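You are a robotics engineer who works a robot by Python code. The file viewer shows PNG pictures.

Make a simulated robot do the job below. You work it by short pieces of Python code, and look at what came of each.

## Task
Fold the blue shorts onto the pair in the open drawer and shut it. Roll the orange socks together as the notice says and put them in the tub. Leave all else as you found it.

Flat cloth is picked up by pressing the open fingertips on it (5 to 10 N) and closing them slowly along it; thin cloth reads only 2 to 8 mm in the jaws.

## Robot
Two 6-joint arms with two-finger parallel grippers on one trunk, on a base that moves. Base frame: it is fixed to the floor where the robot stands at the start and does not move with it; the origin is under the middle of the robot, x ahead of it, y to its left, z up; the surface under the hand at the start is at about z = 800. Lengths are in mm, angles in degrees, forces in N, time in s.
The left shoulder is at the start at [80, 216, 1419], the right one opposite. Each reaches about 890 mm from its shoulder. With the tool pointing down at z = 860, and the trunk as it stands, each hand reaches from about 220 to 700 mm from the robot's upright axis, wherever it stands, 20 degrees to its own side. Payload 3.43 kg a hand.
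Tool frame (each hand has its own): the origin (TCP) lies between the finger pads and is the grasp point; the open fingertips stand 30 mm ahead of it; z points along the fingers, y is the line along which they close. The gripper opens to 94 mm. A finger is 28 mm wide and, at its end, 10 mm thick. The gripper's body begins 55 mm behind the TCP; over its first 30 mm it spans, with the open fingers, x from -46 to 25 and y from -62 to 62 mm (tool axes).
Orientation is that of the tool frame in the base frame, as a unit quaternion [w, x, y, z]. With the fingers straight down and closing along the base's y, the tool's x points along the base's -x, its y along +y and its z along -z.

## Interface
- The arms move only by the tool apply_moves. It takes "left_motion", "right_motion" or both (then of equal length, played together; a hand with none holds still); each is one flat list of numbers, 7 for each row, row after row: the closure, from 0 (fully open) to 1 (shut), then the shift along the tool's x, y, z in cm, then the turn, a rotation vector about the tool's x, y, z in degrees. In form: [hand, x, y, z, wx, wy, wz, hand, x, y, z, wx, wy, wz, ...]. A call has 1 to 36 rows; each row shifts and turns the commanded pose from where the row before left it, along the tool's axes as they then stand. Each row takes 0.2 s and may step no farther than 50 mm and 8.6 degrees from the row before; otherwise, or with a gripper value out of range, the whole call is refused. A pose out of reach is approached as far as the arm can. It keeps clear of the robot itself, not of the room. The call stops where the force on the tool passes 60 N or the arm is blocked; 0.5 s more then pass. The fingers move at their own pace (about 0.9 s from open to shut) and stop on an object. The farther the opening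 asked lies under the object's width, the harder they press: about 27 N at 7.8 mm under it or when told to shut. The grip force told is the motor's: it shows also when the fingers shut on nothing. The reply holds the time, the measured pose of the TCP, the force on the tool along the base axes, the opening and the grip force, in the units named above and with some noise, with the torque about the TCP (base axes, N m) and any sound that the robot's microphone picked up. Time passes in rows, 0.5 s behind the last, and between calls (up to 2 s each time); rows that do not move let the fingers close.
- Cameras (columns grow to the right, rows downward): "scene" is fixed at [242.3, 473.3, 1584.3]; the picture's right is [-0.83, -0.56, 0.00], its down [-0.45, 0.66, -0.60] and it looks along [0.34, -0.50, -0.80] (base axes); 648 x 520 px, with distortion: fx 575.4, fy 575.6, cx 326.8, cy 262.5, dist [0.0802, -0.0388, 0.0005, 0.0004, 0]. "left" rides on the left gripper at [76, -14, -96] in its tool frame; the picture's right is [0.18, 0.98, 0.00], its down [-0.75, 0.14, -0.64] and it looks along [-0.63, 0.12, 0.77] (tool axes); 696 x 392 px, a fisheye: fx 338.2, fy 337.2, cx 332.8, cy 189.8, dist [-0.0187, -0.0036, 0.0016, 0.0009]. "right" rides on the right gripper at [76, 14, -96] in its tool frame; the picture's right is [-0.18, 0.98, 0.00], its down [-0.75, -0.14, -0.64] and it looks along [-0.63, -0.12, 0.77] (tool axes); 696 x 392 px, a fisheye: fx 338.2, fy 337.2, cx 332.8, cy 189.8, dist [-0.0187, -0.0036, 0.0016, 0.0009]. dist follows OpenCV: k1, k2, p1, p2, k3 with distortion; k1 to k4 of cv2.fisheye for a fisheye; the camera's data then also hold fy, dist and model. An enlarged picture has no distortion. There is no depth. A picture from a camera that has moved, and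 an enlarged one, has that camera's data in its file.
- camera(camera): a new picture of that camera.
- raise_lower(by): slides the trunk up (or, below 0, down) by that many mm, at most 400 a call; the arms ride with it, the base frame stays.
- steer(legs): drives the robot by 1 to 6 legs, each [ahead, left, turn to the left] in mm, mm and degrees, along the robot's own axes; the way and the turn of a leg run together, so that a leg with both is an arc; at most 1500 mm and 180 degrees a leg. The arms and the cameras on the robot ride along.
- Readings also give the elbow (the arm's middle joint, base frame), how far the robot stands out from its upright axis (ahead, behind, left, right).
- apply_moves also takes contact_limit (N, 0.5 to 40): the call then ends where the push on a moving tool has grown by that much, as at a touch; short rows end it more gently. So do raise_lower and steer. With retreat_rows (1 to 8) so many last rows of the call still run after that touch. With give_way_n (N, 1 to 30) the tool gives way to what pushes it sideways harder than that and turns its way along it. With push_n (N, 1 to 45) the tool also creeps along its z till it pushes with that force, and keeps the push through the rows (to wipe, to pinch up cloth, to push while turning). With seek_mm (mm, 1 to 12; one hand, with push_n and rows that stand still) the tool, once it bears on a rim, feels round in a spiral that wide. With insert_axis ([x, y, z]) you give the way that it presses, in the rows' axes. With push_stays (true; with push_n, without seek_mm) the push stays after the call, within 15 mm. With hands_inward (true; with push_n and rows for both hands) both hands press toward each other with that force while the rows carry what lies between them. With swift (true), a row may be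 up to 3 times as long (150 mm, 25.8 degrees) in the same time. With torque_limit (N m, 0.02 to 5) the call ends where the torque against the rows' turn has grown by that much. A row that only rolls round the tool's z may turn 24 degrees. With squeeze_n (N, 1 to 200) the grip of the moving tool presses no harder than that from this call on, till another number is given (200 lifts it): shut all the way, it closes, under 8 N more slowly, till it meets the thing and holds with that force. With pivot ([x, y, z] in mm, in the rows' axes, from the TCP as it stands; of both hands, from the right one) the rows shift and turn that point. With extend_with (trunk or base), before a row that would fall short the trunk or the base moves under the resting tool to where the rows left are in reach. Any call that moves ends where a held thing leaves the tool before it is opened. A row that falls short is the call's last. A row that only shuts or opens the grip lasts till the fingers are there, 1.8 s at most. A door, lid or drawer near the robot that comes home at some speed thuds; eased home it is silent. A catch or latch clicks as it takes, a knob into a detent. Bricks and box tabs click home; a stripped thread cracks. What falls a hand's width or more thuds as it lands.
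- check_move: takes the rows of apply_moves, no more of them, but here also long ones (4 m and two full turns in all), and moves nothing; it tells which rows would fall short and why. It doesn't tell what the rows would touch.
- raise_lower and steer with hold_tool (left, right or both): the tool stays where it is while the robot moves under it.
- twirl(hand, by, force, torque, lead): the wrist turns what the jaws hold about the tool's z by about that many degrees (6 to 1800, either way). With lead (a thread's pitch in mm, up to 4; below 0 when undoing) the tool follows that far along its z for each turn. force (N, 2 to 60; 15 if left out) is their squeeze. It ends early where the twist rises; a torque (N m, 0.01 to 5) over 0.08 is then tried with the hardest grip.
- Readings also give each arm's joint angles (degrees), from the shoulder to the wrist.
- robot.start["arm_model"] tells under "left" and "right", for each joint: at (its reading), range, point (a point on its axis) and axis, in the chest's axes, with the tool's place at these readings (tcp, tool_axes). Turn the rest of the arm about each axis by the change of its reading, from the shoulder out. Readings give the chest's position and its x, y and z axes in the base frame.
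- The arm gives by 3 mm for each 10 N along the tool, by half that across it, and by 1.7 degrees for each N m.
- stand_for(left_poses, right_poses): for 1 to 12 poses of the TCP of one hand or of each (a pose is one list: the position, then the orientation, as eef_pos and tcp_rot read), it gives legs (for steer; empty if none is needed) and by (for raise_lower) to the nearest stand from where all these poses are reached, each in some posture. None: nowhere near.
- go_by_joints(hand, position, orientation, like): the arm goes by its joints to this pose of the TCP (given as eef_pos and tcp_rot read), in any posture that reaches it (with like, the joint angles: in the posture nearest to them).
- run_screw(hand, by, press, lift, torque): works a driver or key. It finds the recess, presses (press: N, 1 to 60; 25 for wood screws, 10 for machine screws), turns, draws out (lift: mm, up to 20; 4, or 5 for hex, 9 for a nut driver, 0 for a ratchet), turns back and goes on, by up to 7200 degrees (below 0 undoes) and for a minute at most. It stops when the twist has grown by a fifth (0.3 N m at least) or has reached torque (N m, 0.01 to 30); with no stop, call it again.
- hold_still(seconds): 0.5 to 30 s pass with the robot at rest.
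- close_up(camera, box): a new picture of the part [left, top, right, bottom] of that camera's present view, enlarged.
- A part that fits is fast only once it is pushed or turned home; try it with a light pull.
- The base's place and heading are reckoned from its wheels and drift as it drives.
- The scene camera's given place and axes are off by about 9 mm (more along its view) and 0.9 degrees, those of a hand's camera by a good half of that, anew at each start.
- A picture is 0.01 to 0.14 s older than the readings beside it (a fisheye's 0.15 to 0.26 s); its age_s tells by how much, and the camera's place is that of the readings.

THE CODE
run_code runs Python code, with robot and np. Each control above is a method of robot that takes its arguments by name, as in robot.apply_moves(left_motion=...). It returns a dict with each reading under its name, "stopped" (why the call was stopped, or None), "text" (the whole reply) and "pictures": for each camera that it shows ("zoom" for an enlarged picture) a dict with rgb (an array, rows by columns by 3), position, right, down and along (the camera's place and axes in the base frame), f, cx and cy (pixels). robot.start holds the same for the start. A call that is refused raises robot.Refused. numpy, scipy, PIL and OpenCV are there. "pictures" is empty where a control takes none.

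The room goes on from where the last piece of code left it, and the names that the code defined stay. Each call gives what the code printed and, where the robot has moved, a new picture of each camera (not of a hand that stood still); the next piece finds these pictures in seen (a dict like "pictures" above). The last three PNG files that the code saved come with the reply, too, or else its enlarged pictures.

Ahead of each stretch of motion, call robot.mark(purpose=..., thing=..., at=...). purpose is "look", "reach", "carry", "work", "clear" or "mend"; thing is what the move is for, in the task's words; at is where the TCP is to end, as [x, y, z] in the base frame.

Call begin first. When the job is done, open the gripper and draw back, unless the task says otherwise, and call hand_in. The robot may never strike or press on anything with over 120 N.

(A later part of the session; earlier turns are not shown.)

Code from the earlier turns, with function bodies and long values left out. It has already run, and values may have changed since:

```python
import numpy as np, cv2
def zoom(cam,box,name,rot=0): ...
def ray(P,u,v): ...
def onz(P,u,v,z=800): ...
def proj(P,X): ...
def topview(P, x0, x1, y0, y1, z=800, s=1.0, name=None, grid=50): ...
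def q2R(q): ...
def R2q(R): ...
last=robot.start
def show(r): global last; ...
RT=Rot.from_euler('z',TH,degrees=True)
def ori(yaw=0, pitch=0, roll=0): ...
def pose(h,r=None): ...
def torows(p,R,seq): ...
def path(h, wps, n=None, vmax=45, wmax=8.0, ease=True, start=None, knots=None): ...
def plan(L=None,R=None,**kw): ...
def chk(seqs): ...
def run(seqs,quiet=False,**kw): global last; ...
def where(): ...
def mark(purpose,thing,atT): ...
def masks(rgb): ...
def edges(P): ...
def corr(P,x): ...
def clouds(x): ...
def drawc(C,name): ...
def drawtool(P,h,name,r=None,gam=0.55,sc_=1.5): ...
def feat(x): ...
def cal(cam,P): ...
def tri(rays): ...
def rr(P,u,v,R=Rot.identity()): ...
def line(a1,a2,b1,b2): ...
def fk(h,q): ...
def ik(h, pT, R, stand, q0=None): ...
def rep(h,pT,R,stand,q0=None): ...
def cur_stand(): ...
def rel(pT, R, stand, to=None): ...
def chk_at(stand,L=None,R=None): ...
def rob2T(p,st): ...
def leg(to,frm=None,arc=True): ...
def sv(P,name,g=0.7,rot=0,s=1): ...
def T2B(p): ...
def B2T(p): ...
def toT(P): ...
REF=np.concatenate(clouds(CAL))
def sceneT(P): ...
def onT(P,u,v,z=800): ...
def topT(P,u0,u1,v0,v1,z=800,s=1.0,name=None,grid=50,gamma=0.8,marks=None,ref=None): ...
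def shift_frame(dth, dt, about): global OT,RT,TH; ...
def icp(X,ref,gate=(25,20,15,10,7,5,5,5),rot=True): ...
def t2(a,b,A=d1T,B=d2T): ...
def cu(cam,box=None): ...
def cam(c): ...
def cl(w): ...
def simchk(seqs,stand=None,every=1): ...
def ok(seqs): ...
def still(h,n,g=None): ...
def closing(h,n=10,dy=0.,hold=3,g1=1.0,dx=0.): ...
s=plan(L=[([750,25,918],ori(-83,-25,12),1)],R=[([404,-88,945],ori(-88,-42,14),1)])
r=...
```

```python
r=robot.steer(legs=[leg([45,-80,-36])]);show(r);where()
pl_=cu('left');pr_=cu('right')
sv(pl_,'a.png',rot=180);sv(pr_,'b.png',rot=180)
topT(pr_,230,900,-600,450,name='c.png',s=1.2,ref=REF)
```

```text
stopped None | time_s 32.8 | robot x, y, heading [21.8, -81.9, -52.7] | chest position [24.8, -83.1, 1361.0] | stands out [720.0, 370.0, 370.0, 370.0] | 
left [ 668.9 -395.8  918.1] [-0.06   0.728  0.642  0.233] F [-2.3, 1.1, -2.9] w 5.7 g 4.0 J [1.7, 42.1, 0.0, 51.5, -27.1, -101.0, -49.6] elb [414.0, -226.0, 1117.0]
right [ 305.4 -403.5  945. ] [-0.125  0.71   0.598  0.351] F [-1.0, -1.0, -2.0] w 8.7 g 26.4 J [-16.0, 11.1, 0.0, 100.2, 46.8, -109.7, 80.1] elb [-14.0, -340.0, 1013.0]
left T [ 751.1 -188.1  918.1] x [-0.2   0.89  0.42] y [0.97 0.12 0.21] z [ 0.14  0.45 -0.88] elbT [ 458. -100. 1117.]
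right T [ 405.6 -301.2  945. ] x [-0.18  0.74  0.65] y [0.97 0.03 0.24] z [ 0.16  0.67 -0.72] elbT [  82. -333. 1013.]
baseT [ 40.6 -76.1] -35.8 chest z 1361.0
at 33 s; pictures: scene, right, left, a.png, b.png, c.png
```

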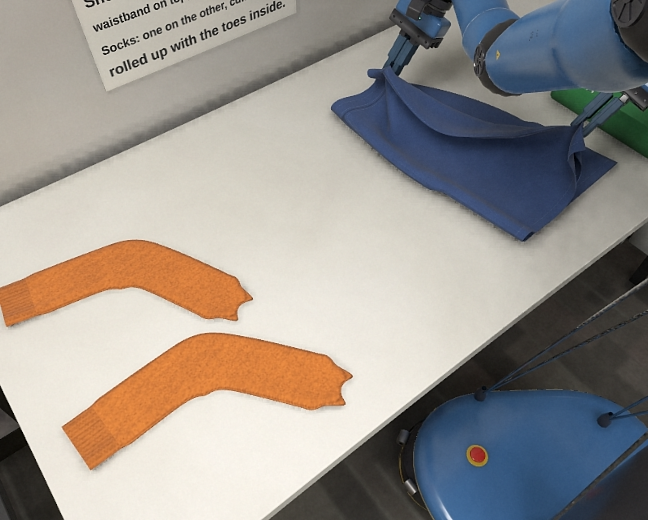

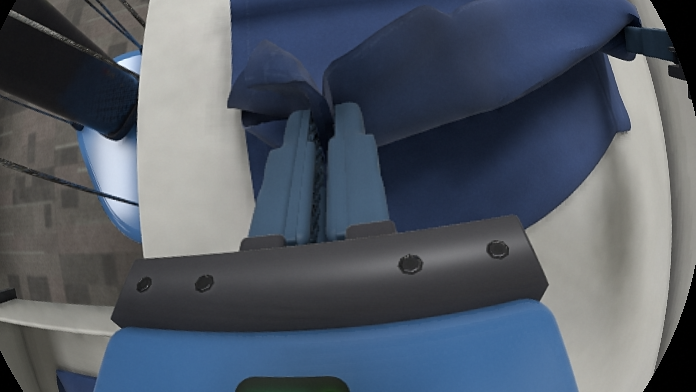

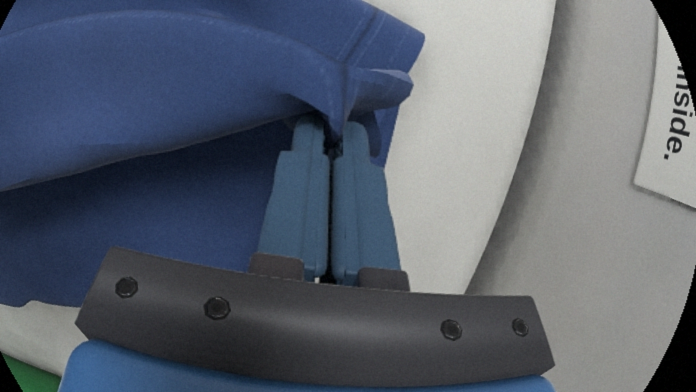

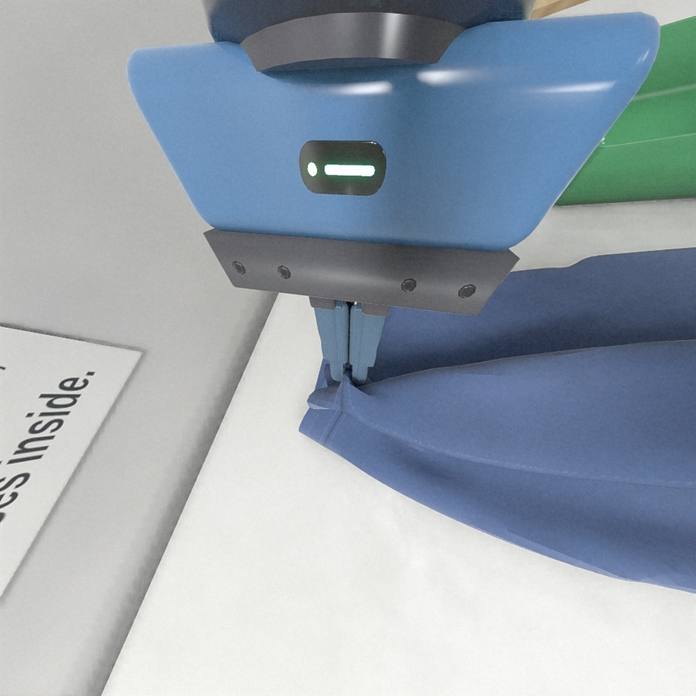

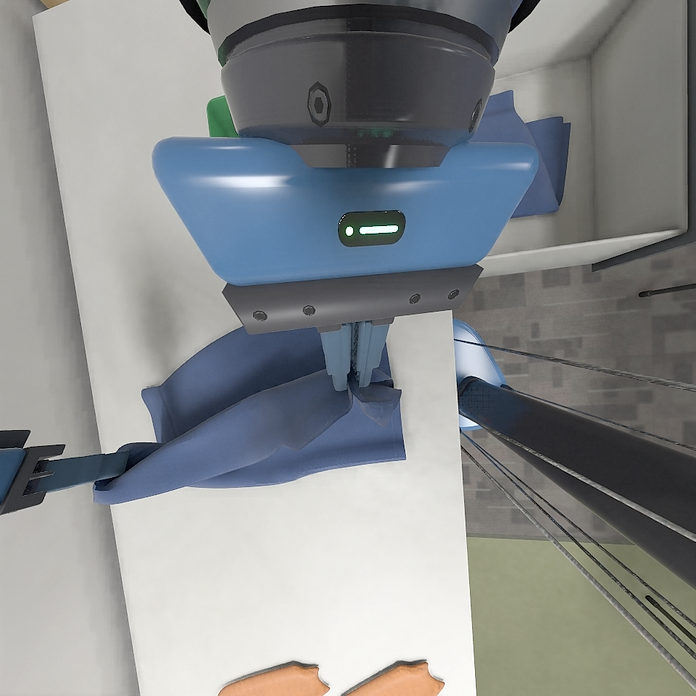

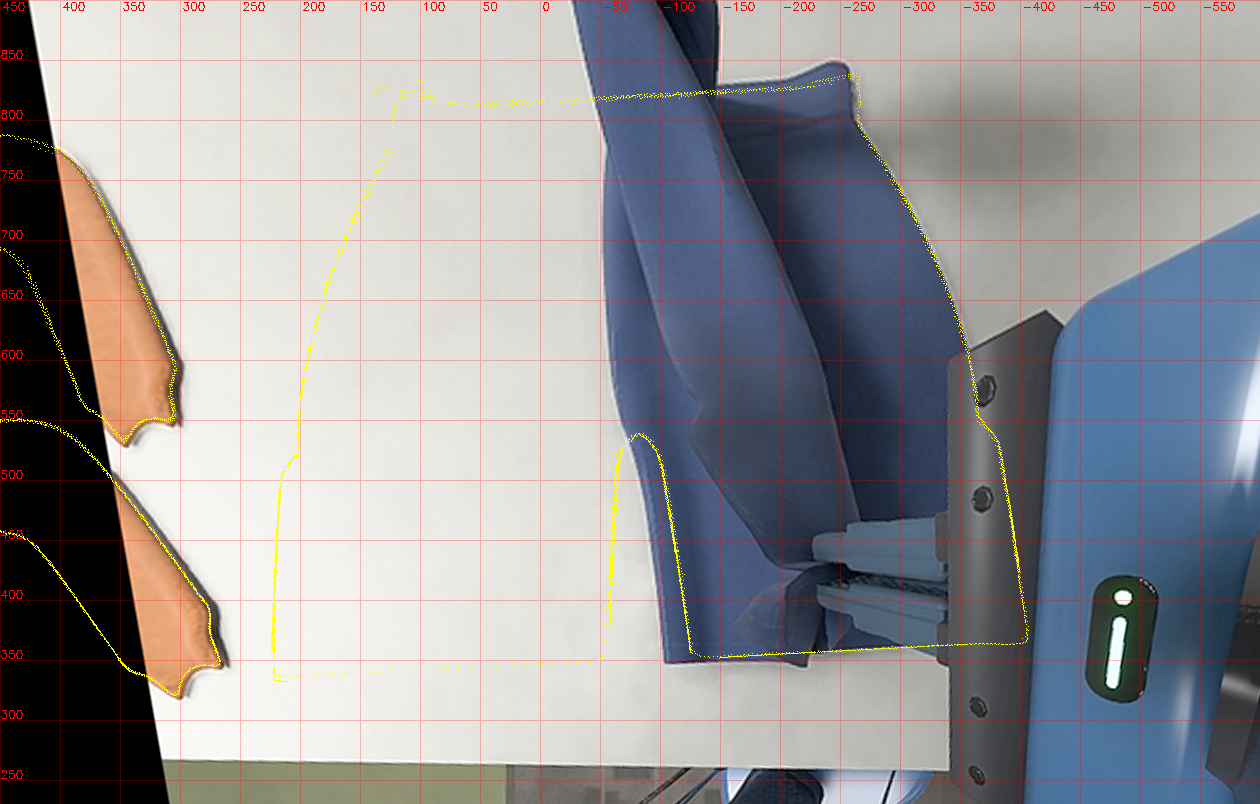

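```python
ps=cu('scene',[320,20,640,260]);sv(ps,'a.png',g=0.6,s=1.6)
topT(ps,280,900,-500,50,z=803,name='b.png',s=1.5,ref=REF,gamma=0.6)
```

```text
at 33 s; pictures: a.png, b.png
```

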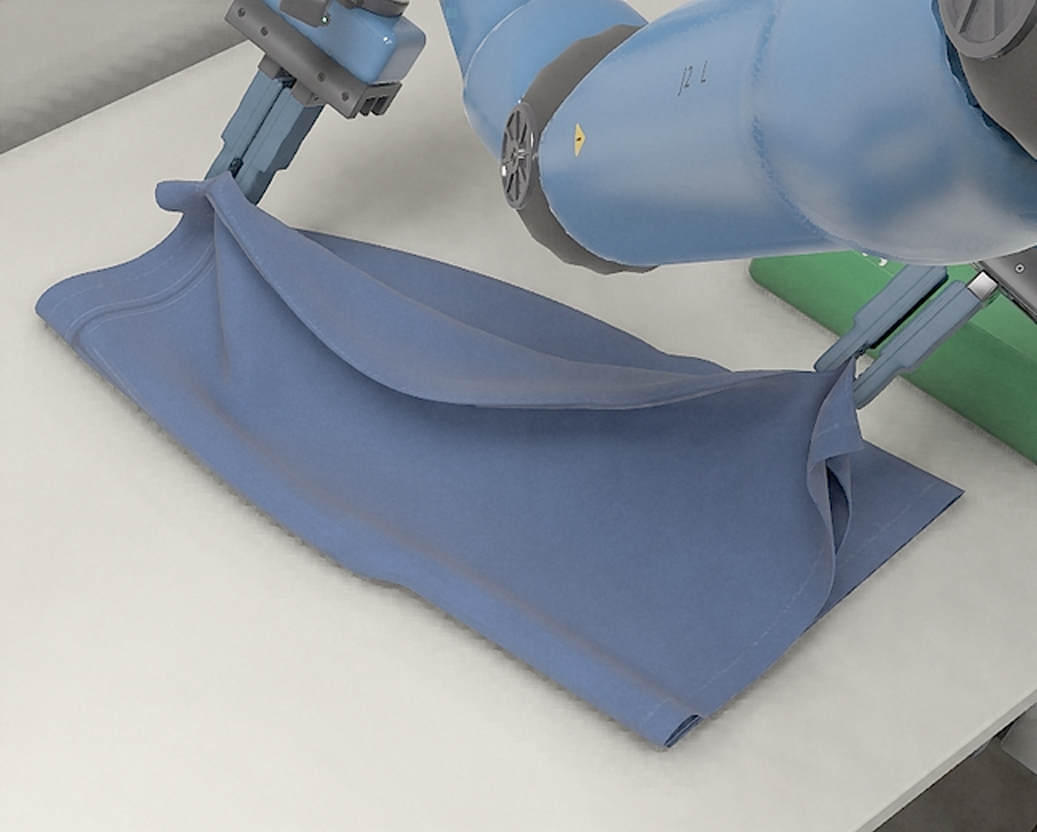

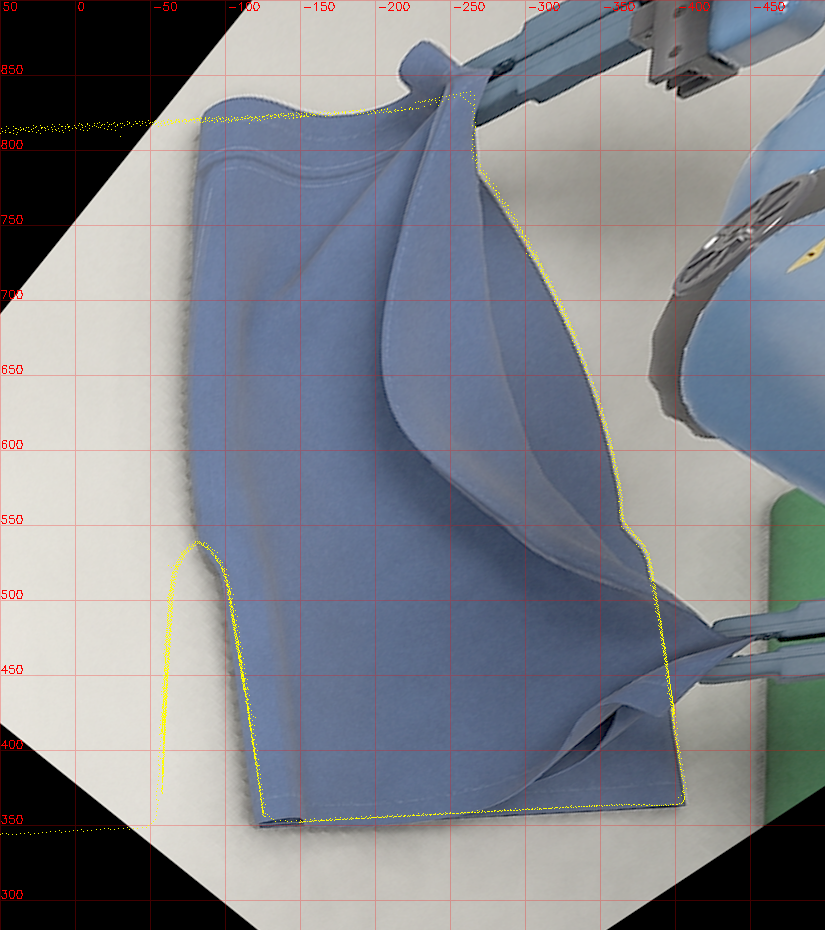

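```python
def tcp_for(pinch,R,d=28):
    return np.array(pinch,float)-d*(RT.inv()*R).as_matrix()[:,2]
st=cur_stand()
for y,p_,ro in ((-85,-45,15),(-95,-45,15),(-100,-50,15),(-95,-40,20)):
    R=ori(y,p_,ro);print(y,p_,ro,end=' ');rep('left',tcp_for([770,-208,832],R),R,st,last['left_joint angles'])
for y,p_,ro in ((-85,-50,5),(-80,-55,8),(-85,-60,8)):
    R=ori(y,p_,ro);print(y,p_,ro,end=' ');rep('right',tcp_for([421,-345,862],R),R,st,last['right_joint angles'])
```

```text
-85 -45 15 left err 46.6 q [ -4.  55.  12. -38. -80. -32.] elbowT [ 476. -150. 1182.] elbow rob [396. 194.] wristT [ 690. -327. 1025.]
-95 -45 15 left err 33.0 q [ -5.  54.  12. -42. -78. -38.] elbowT [ 469. -152. 1176.] elbow rob [392. 189.] wristT [ 678. -332. 1014.]
-100 -50 15 left err 35.5 q [ -6.  53.  12. -47. -78. -40.] elbowT [ 462. -155. 1171.] elbow rob [388. 182.] wristT [ 665. -337. 1003.]
-95 -40 20 left err 18.3 q [ -5.  53.  12. -43. -76. -34.] elbowT [ 469. -152. 1175.] elbow rob [392. 189.] wristT [ 677. -331. 1012.]
-85 -50 5 right err 0.0 q [  -9.   24.   67.   47. -111.   65.] elbowT [ 140. -380. 1045.] elbow rob [ 258. -188.] wristT [ 424. -524. 1011.]
-80 -55 8 right err 0.0 q [  -8.   28.   57.   49. -113.   57.] elbowT [ 158. -391. 1058.] elbow rob [ 280. -187.] wristT [ 436. -536.  994.]
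-85 -60 8 right err 0.0 q [  -6.   27.   55.   54. -111.   58.] elbowT [ 153. -395. 1056.] elbow rob [ 277. -193.] wristT [ 423. -547.  977.]
at 33 s; pictures: none, as the robot has not moved
```

```python
for cz in (1361,1320,1305):
    st=cur_stand();st[3]=cz;print(cz)
    for y,p_,ro in ((-100,-45,18),(-100,-38,22),(-95,-30,25)):
        R=ori(y,p_,ro);print(y,p_,ro,end=' ');rep('left',tcp_for([770,-208,835],R),R,st,last['left_joint angles'])
    for y,p_,ro in ((-90,-55,5),(-90,-62,5)):
        R=ori(y,p_,ro);print(y,p_,ro,end=' ');rep('right',tcp_for([421,-342,868],R),R,st,last['right_joint angles'])
```

```text
1361
-100 -45 18 left err 22.1 q [ -6.  53.  12. -46. -77. -38.] elbowT [ 464. -155. 1173.] elbow rob [390. 184.] wristT [ 669. -336. 1007.]
-100 -38 22 left err 4.3 q [ -5.  53.  12. -44. -75. -36.] elbowT [ 467. -153. 1173.] elbow rob [390. 187.] wristT [ 673. -332. 1008.]
-95 -30 25 left err 0.0 q [ -4.  43.  35. -39. -79. -40.] elbowT [ 442. -123. 1122.] elbow rob [354. 197.] wristT [ 675. -317. 1018.]
-90 -55 5 right err 0.0 q [  -7.   23.   67.   52. -110.   68.] elbowT [ 131. -381. 1041.] elbow rob [ 251. -194.] wristT [ 409. -533. 1001.]
-90 -62 5 right err 0.0 q [  -6.   25.   58.   57. -111.   65.] elbowT [ 142. -392. 1049.] elbow rob [ 267. -197.] wristT [ 412. -548.  977.]
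1320
-100 -45 18 left err 9.8 q [ -6.  56.  12. -46. -83. -40.] elbowT [ 471. -162. 1149.] elbow rob [399. 182.] wristT [ 681. -350.  998.]
-100 -38 22 left err 0.0 q [ -5.  46.  35. -43. -87. -46.] elbowT [ 446. -135. 1093.] elbow rob [363. 189.] wristT [ 677. -337. 1005.]
-95 -30 25 left err 0.0 q [ -4.  40.  48. -38. -88. -47.] elbowT [ 432. -115. 1066.] elbow rob [340. 197.] wristT [ 675. -317. 1018.]
-90 -55 5 right err 0.0 q [  -7.   22.   75.   55. -115.   75.] elbowT [ 129. -379.  998.] elbow rob [ 249. -194.] wristT [ 409. -533. 1001.]
-90 -62 5 right err 0.0 q [  -6.   24.   68.   60. -115.   72.] elbowT [ 136. -388. 1004.] elbow rob [ 260. -198.] wristT [ 412. -548.  977.]
1305
-100 -45 18 left err 5.7 q [ -6.  57.  12. -46. -85. -41.] elbowT [ 473. -165. 1140.] elbow rob [403. 181.] wristT [ 685. -355.  995.]
-100 -38 22 left err 0.0 q [ -5.  44.  40. -43. -90. -49.] elbowT [ 442. -132. 1072.] elbow rob [358. 189.] wristT [ 677. -337. 1005.]
-95 -30 25 left err 0.0 q [ -4.  39.  52. -38. -90. -49.] elbowT [ 430. -113. 1049.] elbow rob [338. 198.] wristT [ 675. -317. 1018.]
-90 -55 5 right err 3.9 q [  -7.   22.   78.   56. -115.   78.] elbowT [ 126. -378.  982.] elbow rob [ 246. -195.] wristT [ 406. -532. 1000.]
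-90 -62 5 right err 4.4 q [  -6.   23.   72.   61. -115.   75.] elbowT [ 131. -386.  986.] elbow rob [ 255. -198.] wristT [ 408. -547.  976.]
at 33 s; pictures: none, as the robot has not moved
```

```python
RL=ori(-100,-35,22);RR=ori(-90,-60,5)
s=plan(L=[(tcp_for([766,-196,872],ori(-93,-33,18)),ori(-93,-33,18),1),(tcp_for([770,-207,836],RL),RL,1)],
       R=[(tcp_for([417,-322,905],ori(-89,-54,9)),ori(-89,-54,9),1),(tcp_for([422,-342,868],RR),RR,1)],vmax=18)
simchk(s)
if ok(s):
    r=run(s)
    ps=cu('scene',[320,20,640,260]);sv(ps,'a.png',g=0.6,s=1.6)
    topT(ps,280,900,-500,50,z=805,name='b.png',s=1.5,ref=REF,gamma=0.6)
    sv(cu('right'),'c.png',rot=180)
```

```text
left max err 0.0 qmin [ -5.  43.  25. -42. -99. -49.] qmax [  1.  48.  48. -28. -78. -41.] elbow z min 1124
right max err 0.0 qmin [ -15.   12.   61.   48. -112.   66.] qmax [  -6.   25.   97.   56. -110.   79.] elbow z min 1015
rows 7 check: every row is in reach
stopped None | time_s 35.1 | robot x, y, heading [21.9, -81.6, -52.7] | chest position [24.9, -82.8, 1361.0] | stands out [720.0, 370.0, 370.0, 370.0] | 
left [ 666.3 -429.4  857.2] [0.    0.767 0.54  0.346] F [-4.5, -0.4, -0.9] w 5.3 g 3.6 J [-4.7, 45.7, 0.0, 28.6, -41.3, -79.8, -42.6] elb [398.0, -256.0, 1135.0]
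right [ 301.1 -469.5  881.7] [-0.267  0.68   0.535  0.423] F [1.0, 0.8, -3.8] w 3.0 g 26.8 J [-6.1, 24.0, 0.0, 61.8, 55.6, -110.8, 65.8] elb [26.0, -408.0, 1045.0]
TEXT: left joints allow a turn about the tool's z of: [130.0, -210.0] / right joints allow a turn about the tool's z of: [100.0, -230.0]
left T [ 758.4 -221.   857.2] x [-0.07  0.84  0.53] y [ 0.91 -0.16  0.37] z [ 0.4   0.51 -0.76] elbT [ 451. -133. 1135.]
right T [ 420.7 -365.6  881.7] x [-0.08  0.5   0.86] y [1.   0.01 0.09] z [ 0.04  0.87 -0.5 ] elbT [ 140. -387. 1045.]
baseT [ 40.7 -75.8] -35.8 chest z 1361.0
at 35 s; pictures: scene, right, left, a.png, b.png, c.png
```

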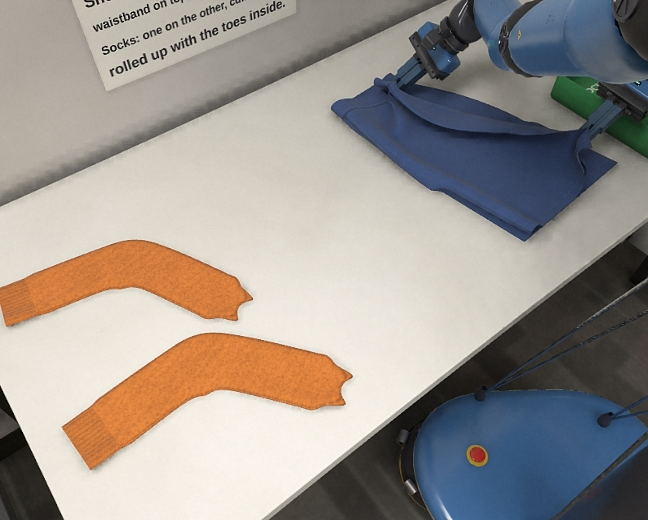

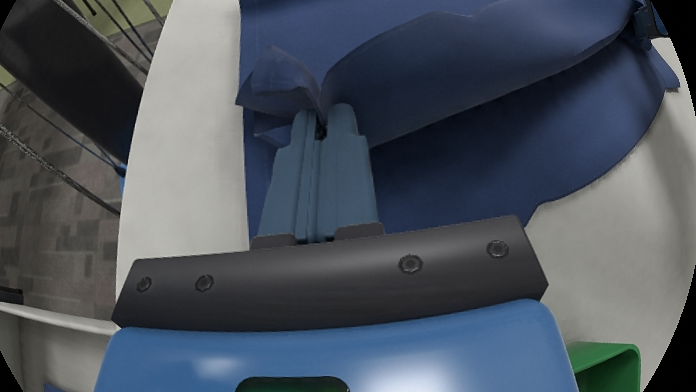

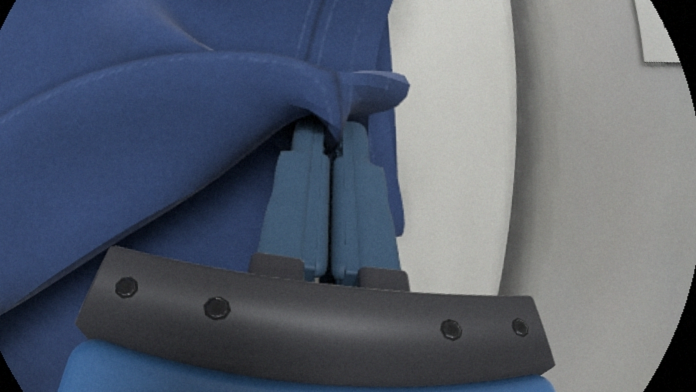

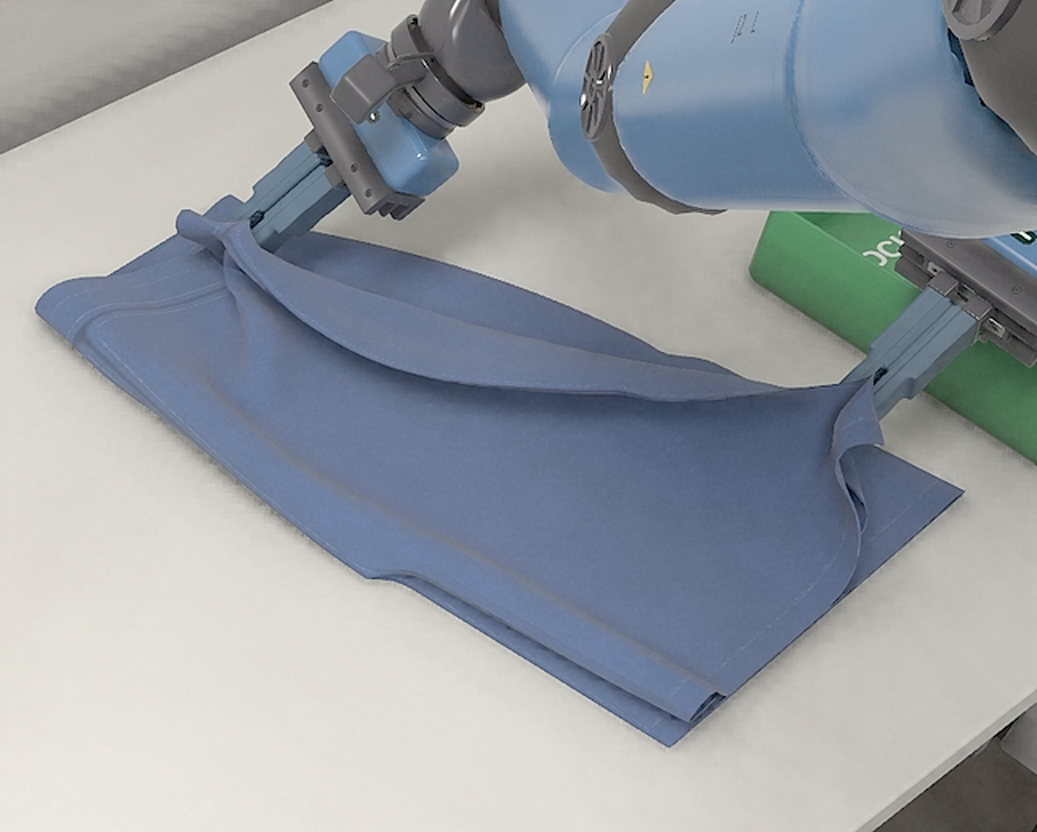

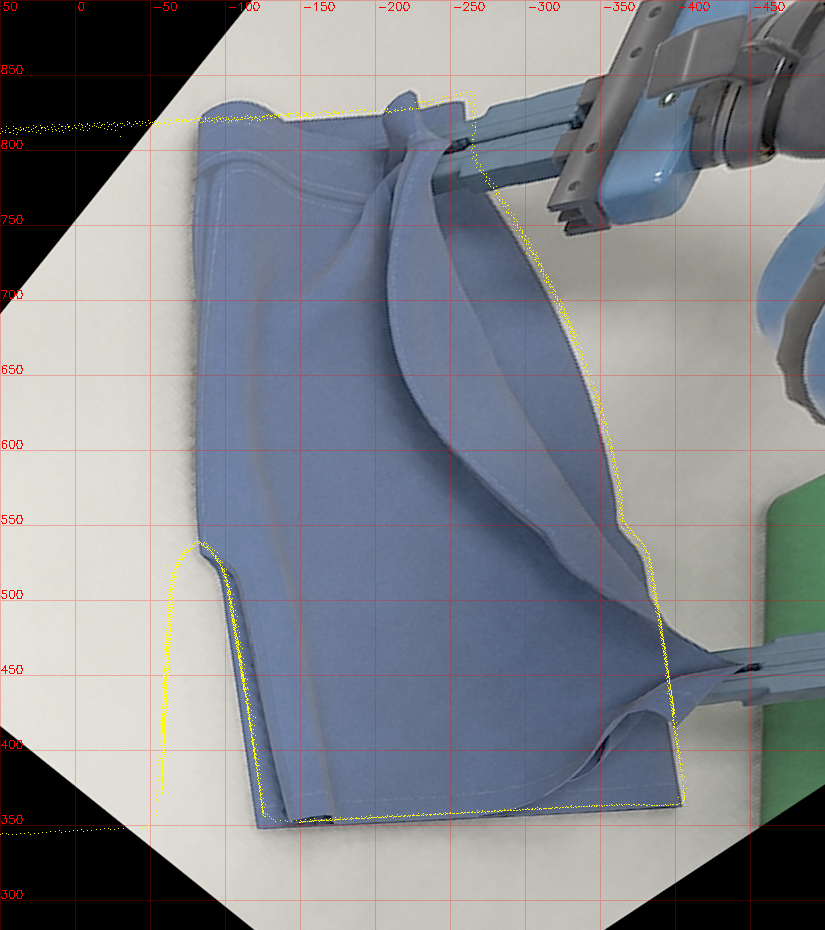

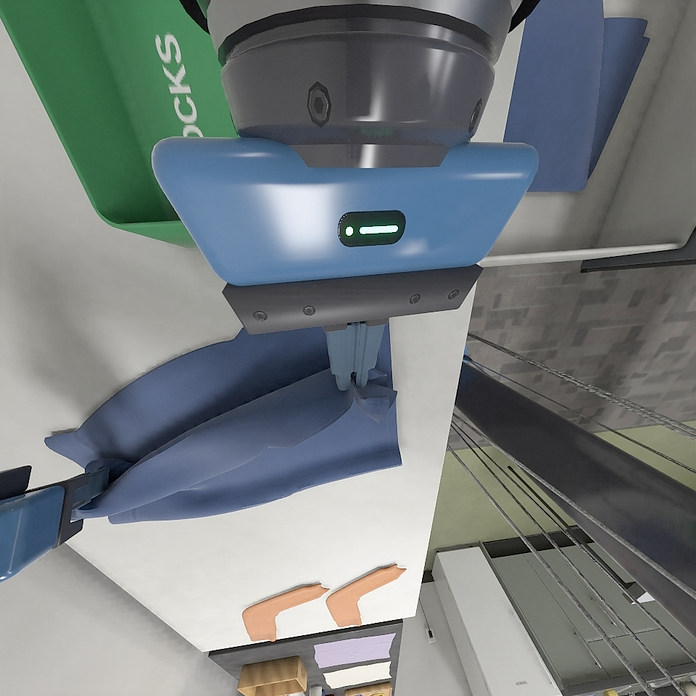

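```python
sv(cu('scene',[490,190,570,250]),'a.png',g=0.55,s=1.4)
sv(cu('scene',[400,150,500,225]),'b.png',g=0.55,s=1.4)
sv(cu('scene',[540,110,630,200]),'c.png',g=0.55,s=1.4)
```

```text
at 35 s; pictures: a.png, b.png, c.png
```

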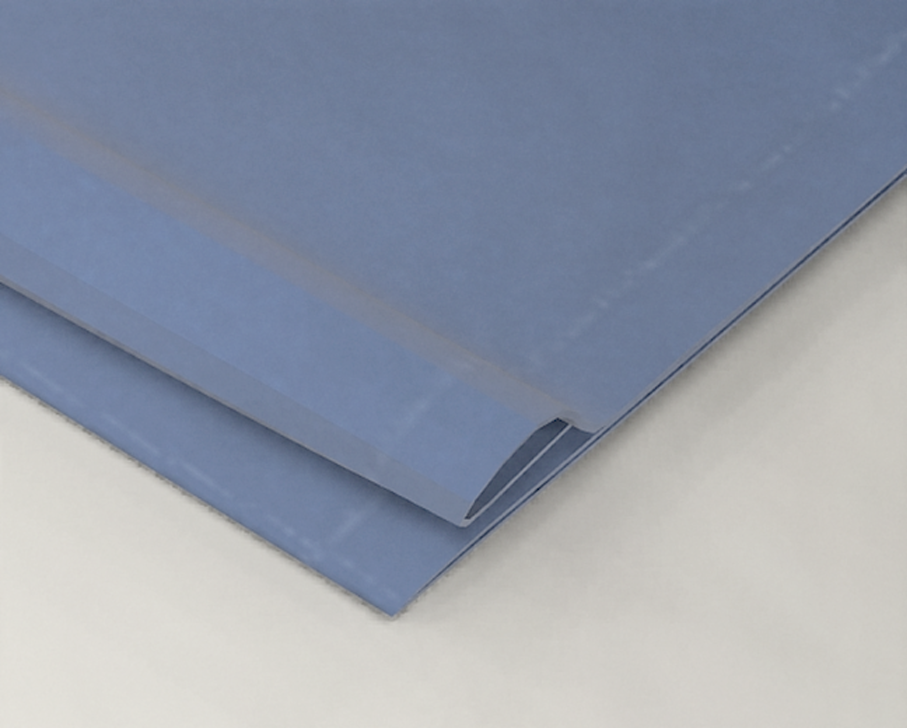

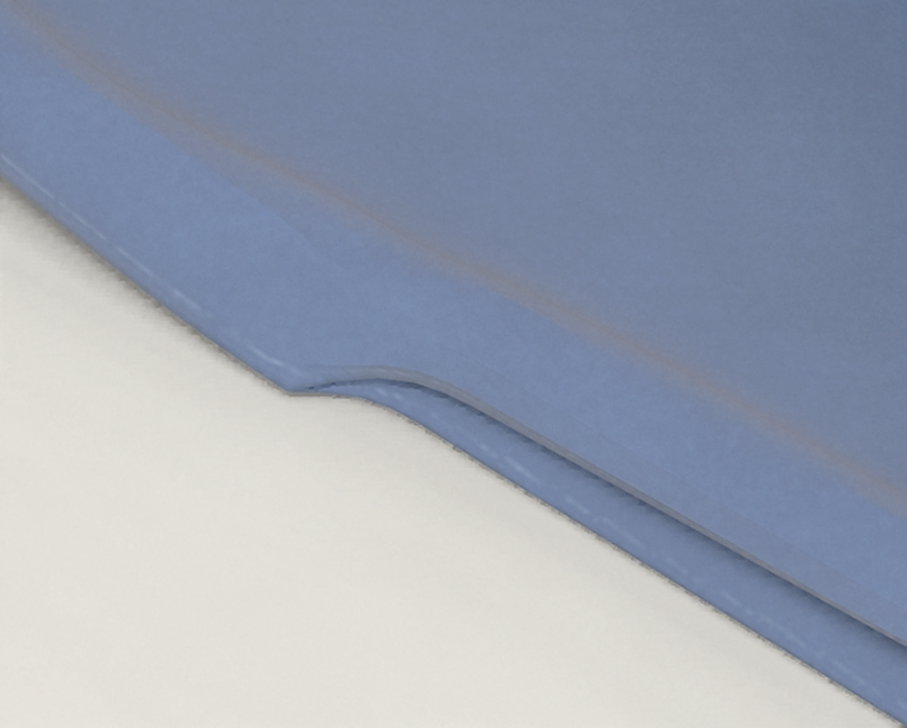

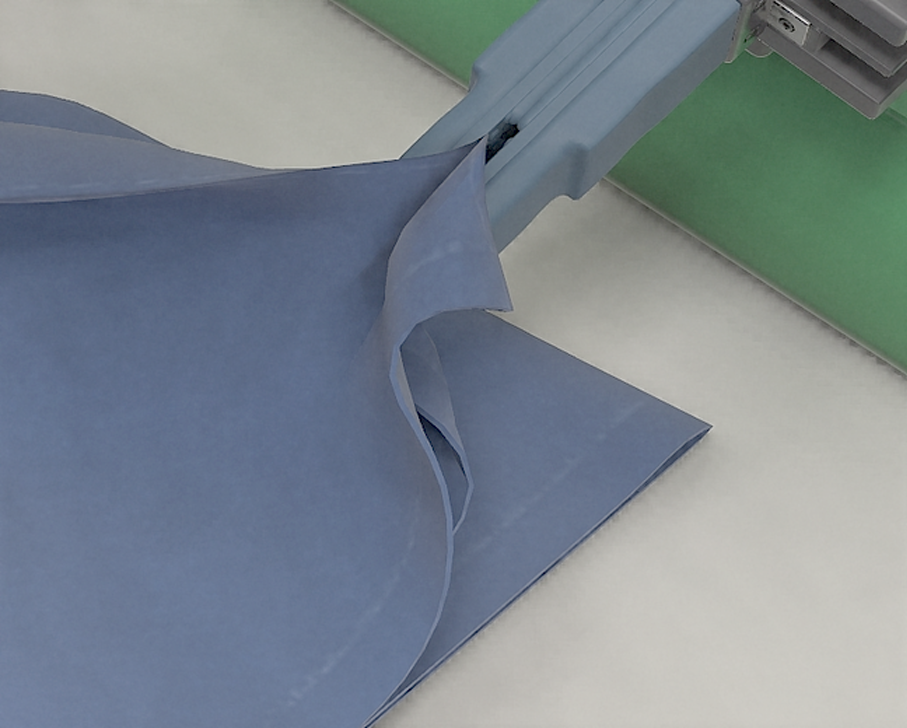

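```python
pL=B2T(pose('left')[0]);pR=B2T(pose('right')[0])
mark('clear','blue shorts',[415,-400,945])
seq={'left':path('left',[(pL+[4,-2,0],RL,cl(30)),(pL+[6,-10,4],RL,cl(50)),(pL+[-8,-45,35],RL,cl(54)),(pL+[-45,-70,80],ori(-95,-25,15),cl(54))],n=10,ease=False,knots=[3,5,7.5,10]),
     'right':path('right',[(pR+[-3,0,0],RR,cl(30)),(pR+[-6,-4,2],RR,cl(50)),(pR+[-8,-28,22],RR,cl(54)),(pR+[-5,-35,65],ori(-90,-42,10),cl(54))],n=10,ease=False,knots=[3,5,7.5,10])}
simchk(seq)
if ok(seq):
    r=run(seq)
    ps=cu('scene',[320,20,640,260]);sv(ps,'a.png',g=0.6,s=1.6)
    topT(ps,280,900,-500,50,z=805,name='b.png',s=1.5,ref=REF,gamma=0.6)
    sv(cu('right'),'c.png',rot=180)
```

```text
left max err 2.5 qmin [ -9.  45.  12. -43. -99. -50.] qmax [ -5.  56.  49. -29. -73. -37.] elbow z min 1132
right max err 3.5 qmin [  -6.   20.   61.   46. -115.   66.] qmax [  -3.   25.   88.   56. -111.   74.] elbow z min 1033
rows 10 check: right hand would fall short: row 10 (row 10: joint 5 at its end (1 is at the shoulder); short by 22.0 mm and 7.0 degrees; the last pose is in reach with the trunk moved by 50.0 mm; with extend_with the robot looks for a place from which the rows are in reach)
at 35 s; pictures: scene
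```

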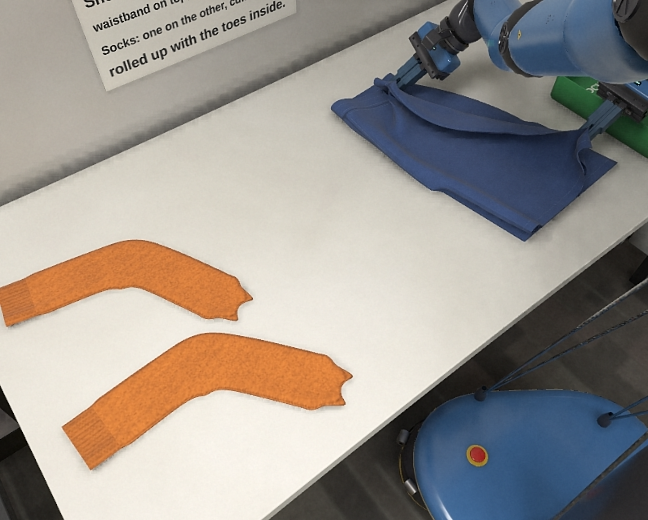

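```python
seq={'left':path('left',[(pL+[4,-2,0],RL,cl(30)),(pL+[4,-10,5],RL,cl(50)),(pL+[-12,-42,38],RL,cl(54)),(pL+[-45,-65,80],ori(-95,-25,15),cl(54))],n=10,ease=False,knots=[3,5,7.5,10]),
     'right':path('right',[(pR+[-3,0,0],RR,cl(30)),(pR+[-6,-4,2],RR,cl(50)),(pR+[-6,-26,22],ori(-90,-57,9),cl(54)),(pR+[0,-30,58],ori(-92,-45,17),cl(54))],n=10,ease=False,knots=[3,5,7.5,10])}
simchk(seq)
if ok(seq):
    r=run(seq)
    ps=cu('scene',[320,20,640,260]);sv(ps,'a.png',g=0.6,s=1.6)
    topT(ps,280,900,-500,50,z=805,name='b.png',s=1.5,ref=REF,gamma=0.6)
    sv(cu('right'),'c.png',rot=180)
```

```text
left max err 1.0 qmin [ -9.  44.  12. -43. -99. -51.] qmax [ -4.  55.  50. -29. -74. -37.] elbow z min 1128
right max err 0.0 qmin [  -6.   18.   61.   50. -113.   65.] qmax [  -3.   24.   88.   56. -110.   70.] elbow z min 1028
rows 10 check: every row is in reach
stopped None | time_s 37.7 | robot x, y, heading [21.9, -81.6, -52.7] | chest position [25.3, -83.4, 1361.0] | stands out [720.0, 370.0, 370.0, 370.0] | 
left [ 604.7 -478.8  936.7] [-0.014  0.788  0.563  0.249] F [-4.2, 2.5, -1.8] w 53.2 g 0.1 J [-9.0, 43.4, 0.0, 52.1, -28.9, -99.8, -51.1] elb [375.0, -259.0, 1123.0]
right [ 293.2 -498.9  940.1] [-0.111  0.713  0.574  0.387] F [-1.6, 0.9, -1.6] w 53.6 g 0.0 J [-4.2, 17.6, 0.0, 88.5, 49.9, -110.6, 70.4] elb [-3.0, -385.0, 1027.0]
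TEXT: left joints allow a turn about the tool's z of: [120.0, -220.0] / right joints allow a turn about the tool's z of: [100.0, -240.0]
left T [ 713.8 -286.1  936.7] x [-0.02  0.91  0.41] y [ 0.96 -0.09  0.26] z [ 0.27  0.4  -0.88] elbT [ 430. -143. 1123.]
right T [ 421.7 -396.   940.1] x [-0.17  0.71  0.68] y [ 0.96 -0.04  0.29] z [ 0.23  0.7  -0.68] elbT [ 105. -373. 1027.]
baseT [ 40.7 -75.8] -35.8 chest z 1361.0
at 38 s; pictures: scene, right, left, a.png, b.png, c.png
```

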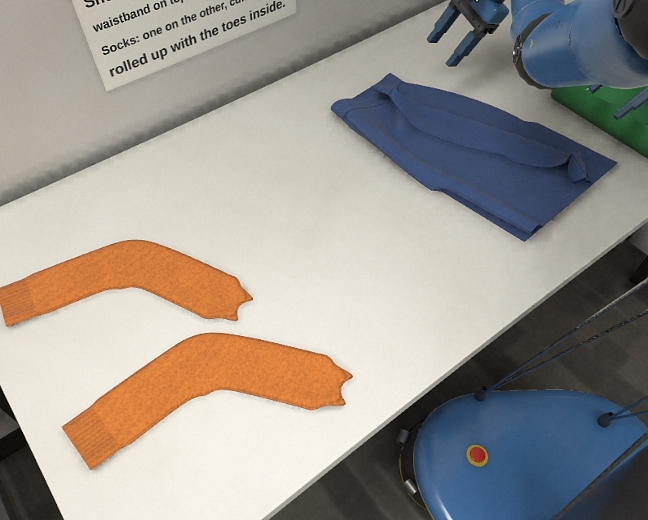

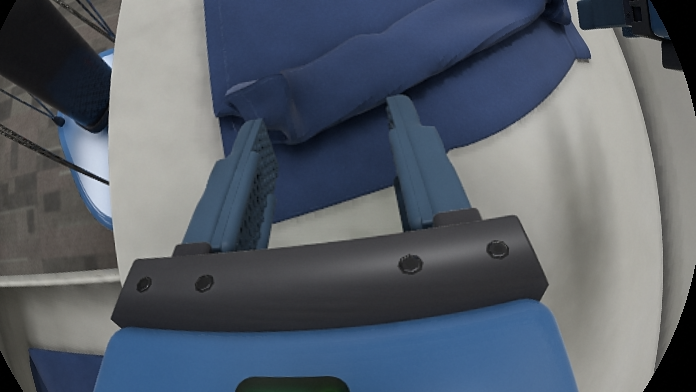

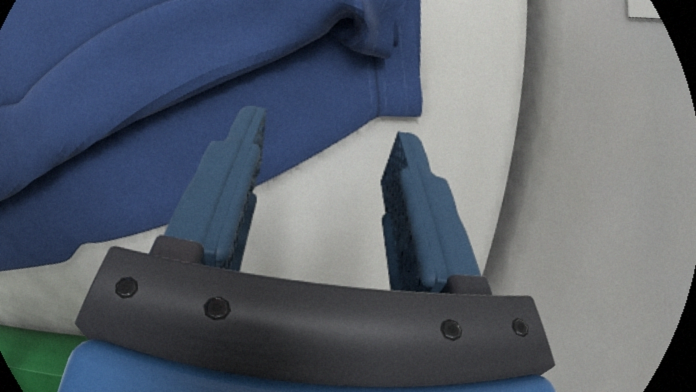

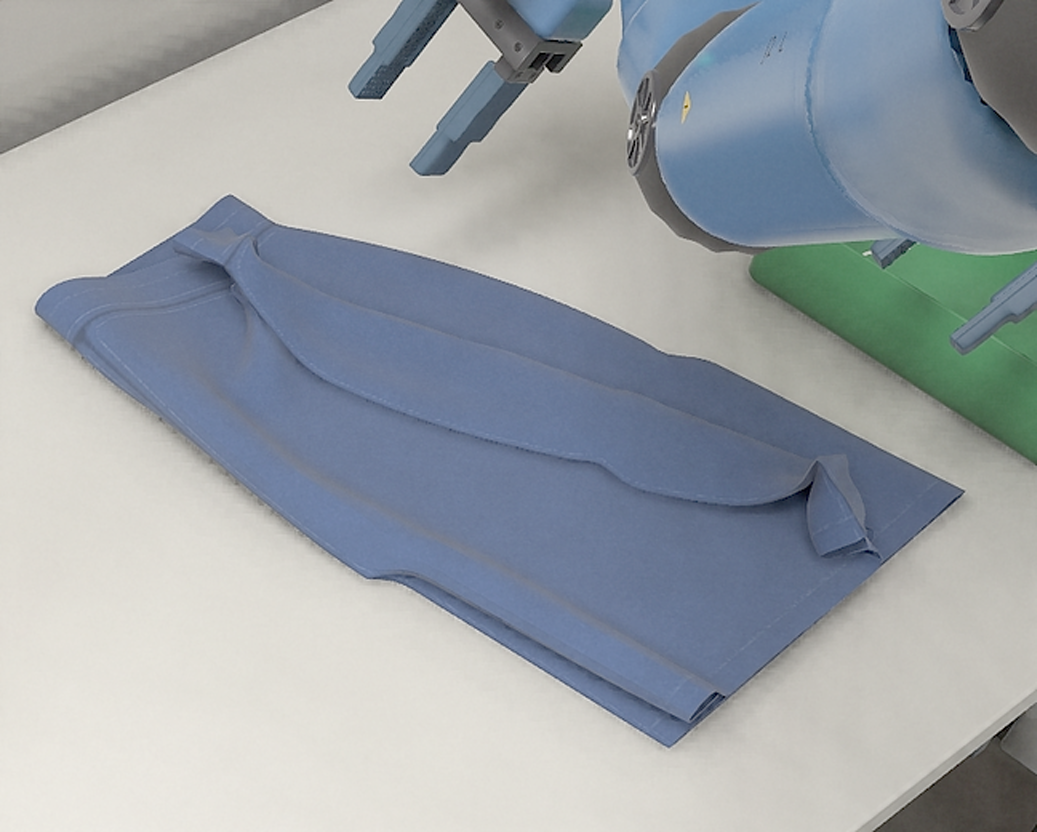

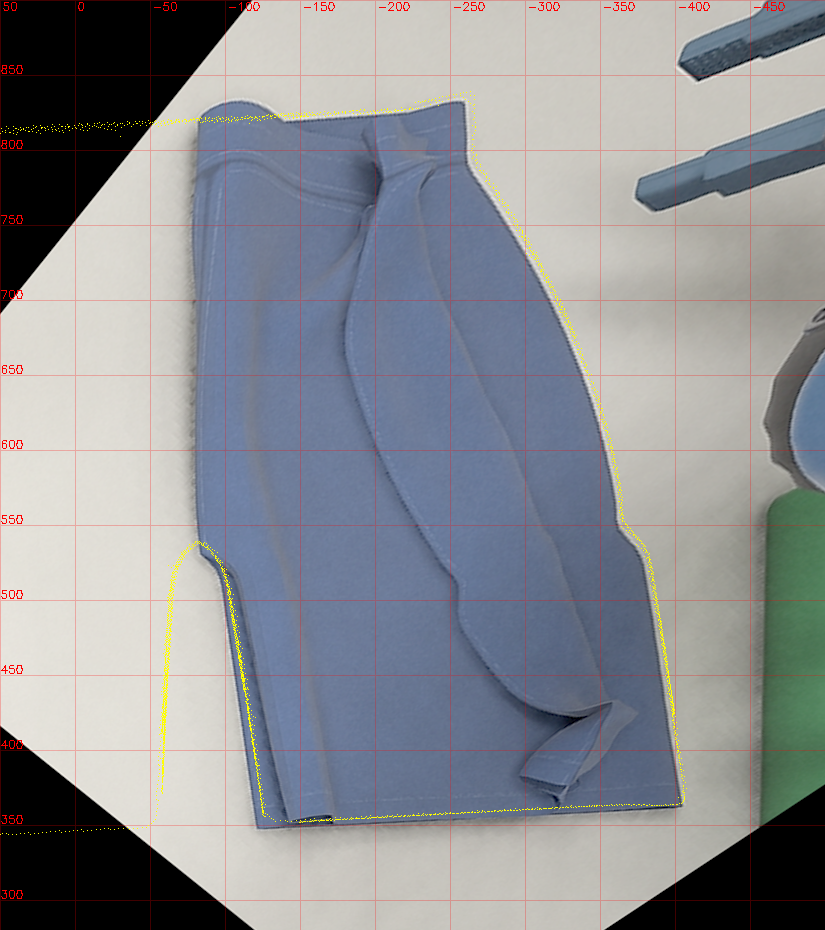

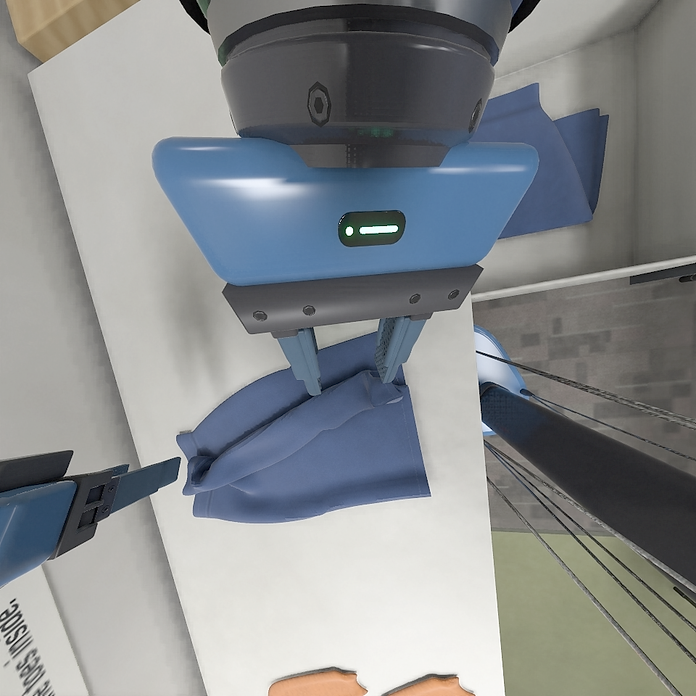

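```python
def Mx(R): return (RT.inv()*R).as_matrix()
def spread_pose(Pi,yaw,w,h=2.0,phi=None):
    # Pi: where the inner (+y) fingertip rests; the outer fingertip is h higher
    if phi is None: phi=np.degrees(np.arcsin(h/(w+9)))
    R=ori(yaw,0,-phi);M=Mx(R)
    if (M@[0,1,0])[2]>0: R=ori(yaw,0,phi);M=Mx(R)
    return np.array(Pi,float)-M@[0,w/2+8,30],R
yL,yR=16,22
nL=np.array([np.sin(np.radians(yL)),-np.cos(np.radians(yL)),0]);nR=np.array([np.sin(np.radians(yR)),-np.cos(np.radians(yR)),0])
PiL=np.array([672,-176,808.])-nL*40;PiR=np.array([480,-252,808.])-nR*40
pL,RL=spread_pose(PiL,yL,12);pR,RR=spread_pose(PiR,yR,12)
print(pL,pR,Mx(RL)[:,1],Mx(RL)[:,2])
s=plan(L=[([700,-210,920],ori(-40,-8,3),cl(30)),(pL+[0,0,35],RL,cl(12))],R=[([440,-310,915],ori(-40,-12,3),cl(30)),(pR+[0,0,35],RR,cl(12))])
simchk(s)
mark('mend','blue shorts, edge folded back',pR)
if ok(s):
    r=run(s)
    pl_=cu('left');pr_=cu('right')
    topT(pl_,500,850,-400,-50,z=810,name='a.png',s=2.5,grid=25,gamma=0.6,marks=[PiL,PiL+nL*30]);topT(pr_,330,680,-450,-100,z=810,name='b.png',s=2.5,grid=25,gamma=0.6,marks=[PiR,PiR+nR*30])
```

```text
[ 664.0283528  -148.1995624   839.19696899] [ 469.16608529 -225.18512014  839.19696899] [-0.27438445  0.9568923  -0.0952381 ] [ 0.02625118 -0.09154873 -0.99545452]
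left max err 0.0 qmin [  -8.   18.   51.  -28. -110.  -49.] qmax [  13.   44.   87.    4. -100.   40.] elbow z min 1029
right max err 9.0 qmin [ -46.   19.   81.   -5. -115.  -13.] qmax [  -6.   23.   89.   48. -102.   69.] elbow z min 1029
rows 16 check: right hand would fall short: row 4, 5, 6, 7 (row 4: joint 5 at its end (1 is at the shoulder); short by 4.0 mm and 3.0 degrees; the last pose is in reach with the trunk moved by 100.0 mm; with extend_with the robot looks for a place from which the rows are in reach)
at 38 s; pictures: scene
```

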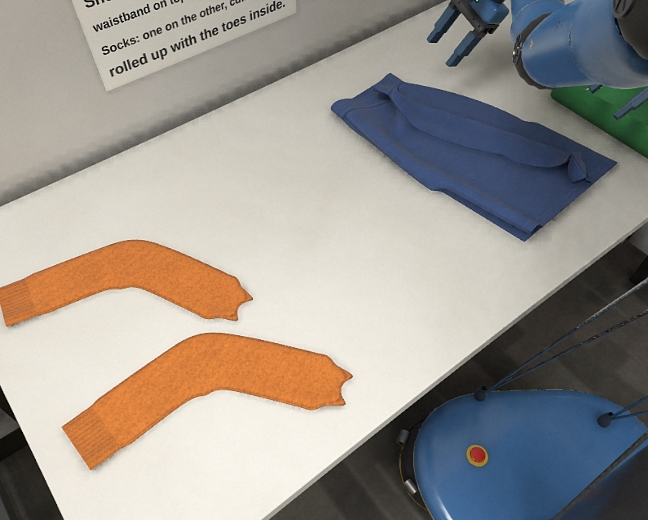

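```python
s=plan(L=[([700,-210,915],ori(-40,-6,3),cl(30)),(pL+[0,0,32],RL,cl(12))],R=[([455,-315,900],ori(-45,-6,10),cl(30)),(pR+[0,0,32],RR,cl(12))])
simchk(s)
if ok(s):
    r=run(s)
    pl_=cu('left');pr_=cu('right')
    topT(pl_,500,850,-400,-50,z=810,name='a.png',s=2.5,grid=25,gamma=0.6,marks=[PiL,PiL+nL*30]);topT(pr_,330,680,-450,-100,z=810,name='b.png',s=2.5,grid=25,gamma=0.6,marks=[PiR,PiR+nR*30])
```

```text
left max err 0.0 qmin [  -8.   18.   51.  -28. -108.  -49.] qmax [  13.   44.   87.    4. -100.   40.] elbow z min 1028
right max err 0.0 qmin [ -46.   18.   80.   -5. -110.  -13.] qmax [  -6.   23.   89.   48. -102.   68.] elbow z min 1029
rows 16 check: every row is in reach
stopped None | time_s 42.6 | robot x, y, heading [21.9, -81.6, -52.7] | chest position [24.9, -82.6, 1361.0] | stands out [590.0, 370.0, 370.0, 370.0] | 
left [ 596.6 -331.5  871.9] [ 0.001  0.007  0.999 -0.048] F [1.7, -0.8, -0.5] w 12.2 g 0.1 J [12.7, 17.5, 0.0, 88.1, 4.3, -102.0, 40.3] elb [355.0, -108.1, 1027.0]
right [ 388.2 -348.9  870.6] [ 0.003 -0.044  0.998 -0.051] F [-0.7, -0.2, 0.2] w 12.5 g 0.0 J [-46.7, 21.9, 0.0, 81.3, -5.9, -101.8, -12.3] elb [70.0, -294.0, 1039.0]
TEXT: left joints allow a turn about the tool's z of: [210.0, -130.0] / right joints allow a turn about the tool's z of: [180.0, -160.0]
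left T [ 663.2 -147.6  871.9] x [-0.96 -0.28 -0.  ] y [-0.28  0.96 -0.1 ] z [ 0.03 -0.09 -1.  ] elbT [ 367.   -4. 1027.]
right T [ 468.9 -224.9  870.6] x [-0.93 -0.37 -0.  ] y [-0.37  0.92 -0.1 ] z [ 0.04 -0.09 -0.99] elbT [ 148. -265. 1039.]
baseT [ 40.7 -75.8] -35.8 chest z 1361.0
at 43 s; pictures: scene, right, left, a.png, b.png
```

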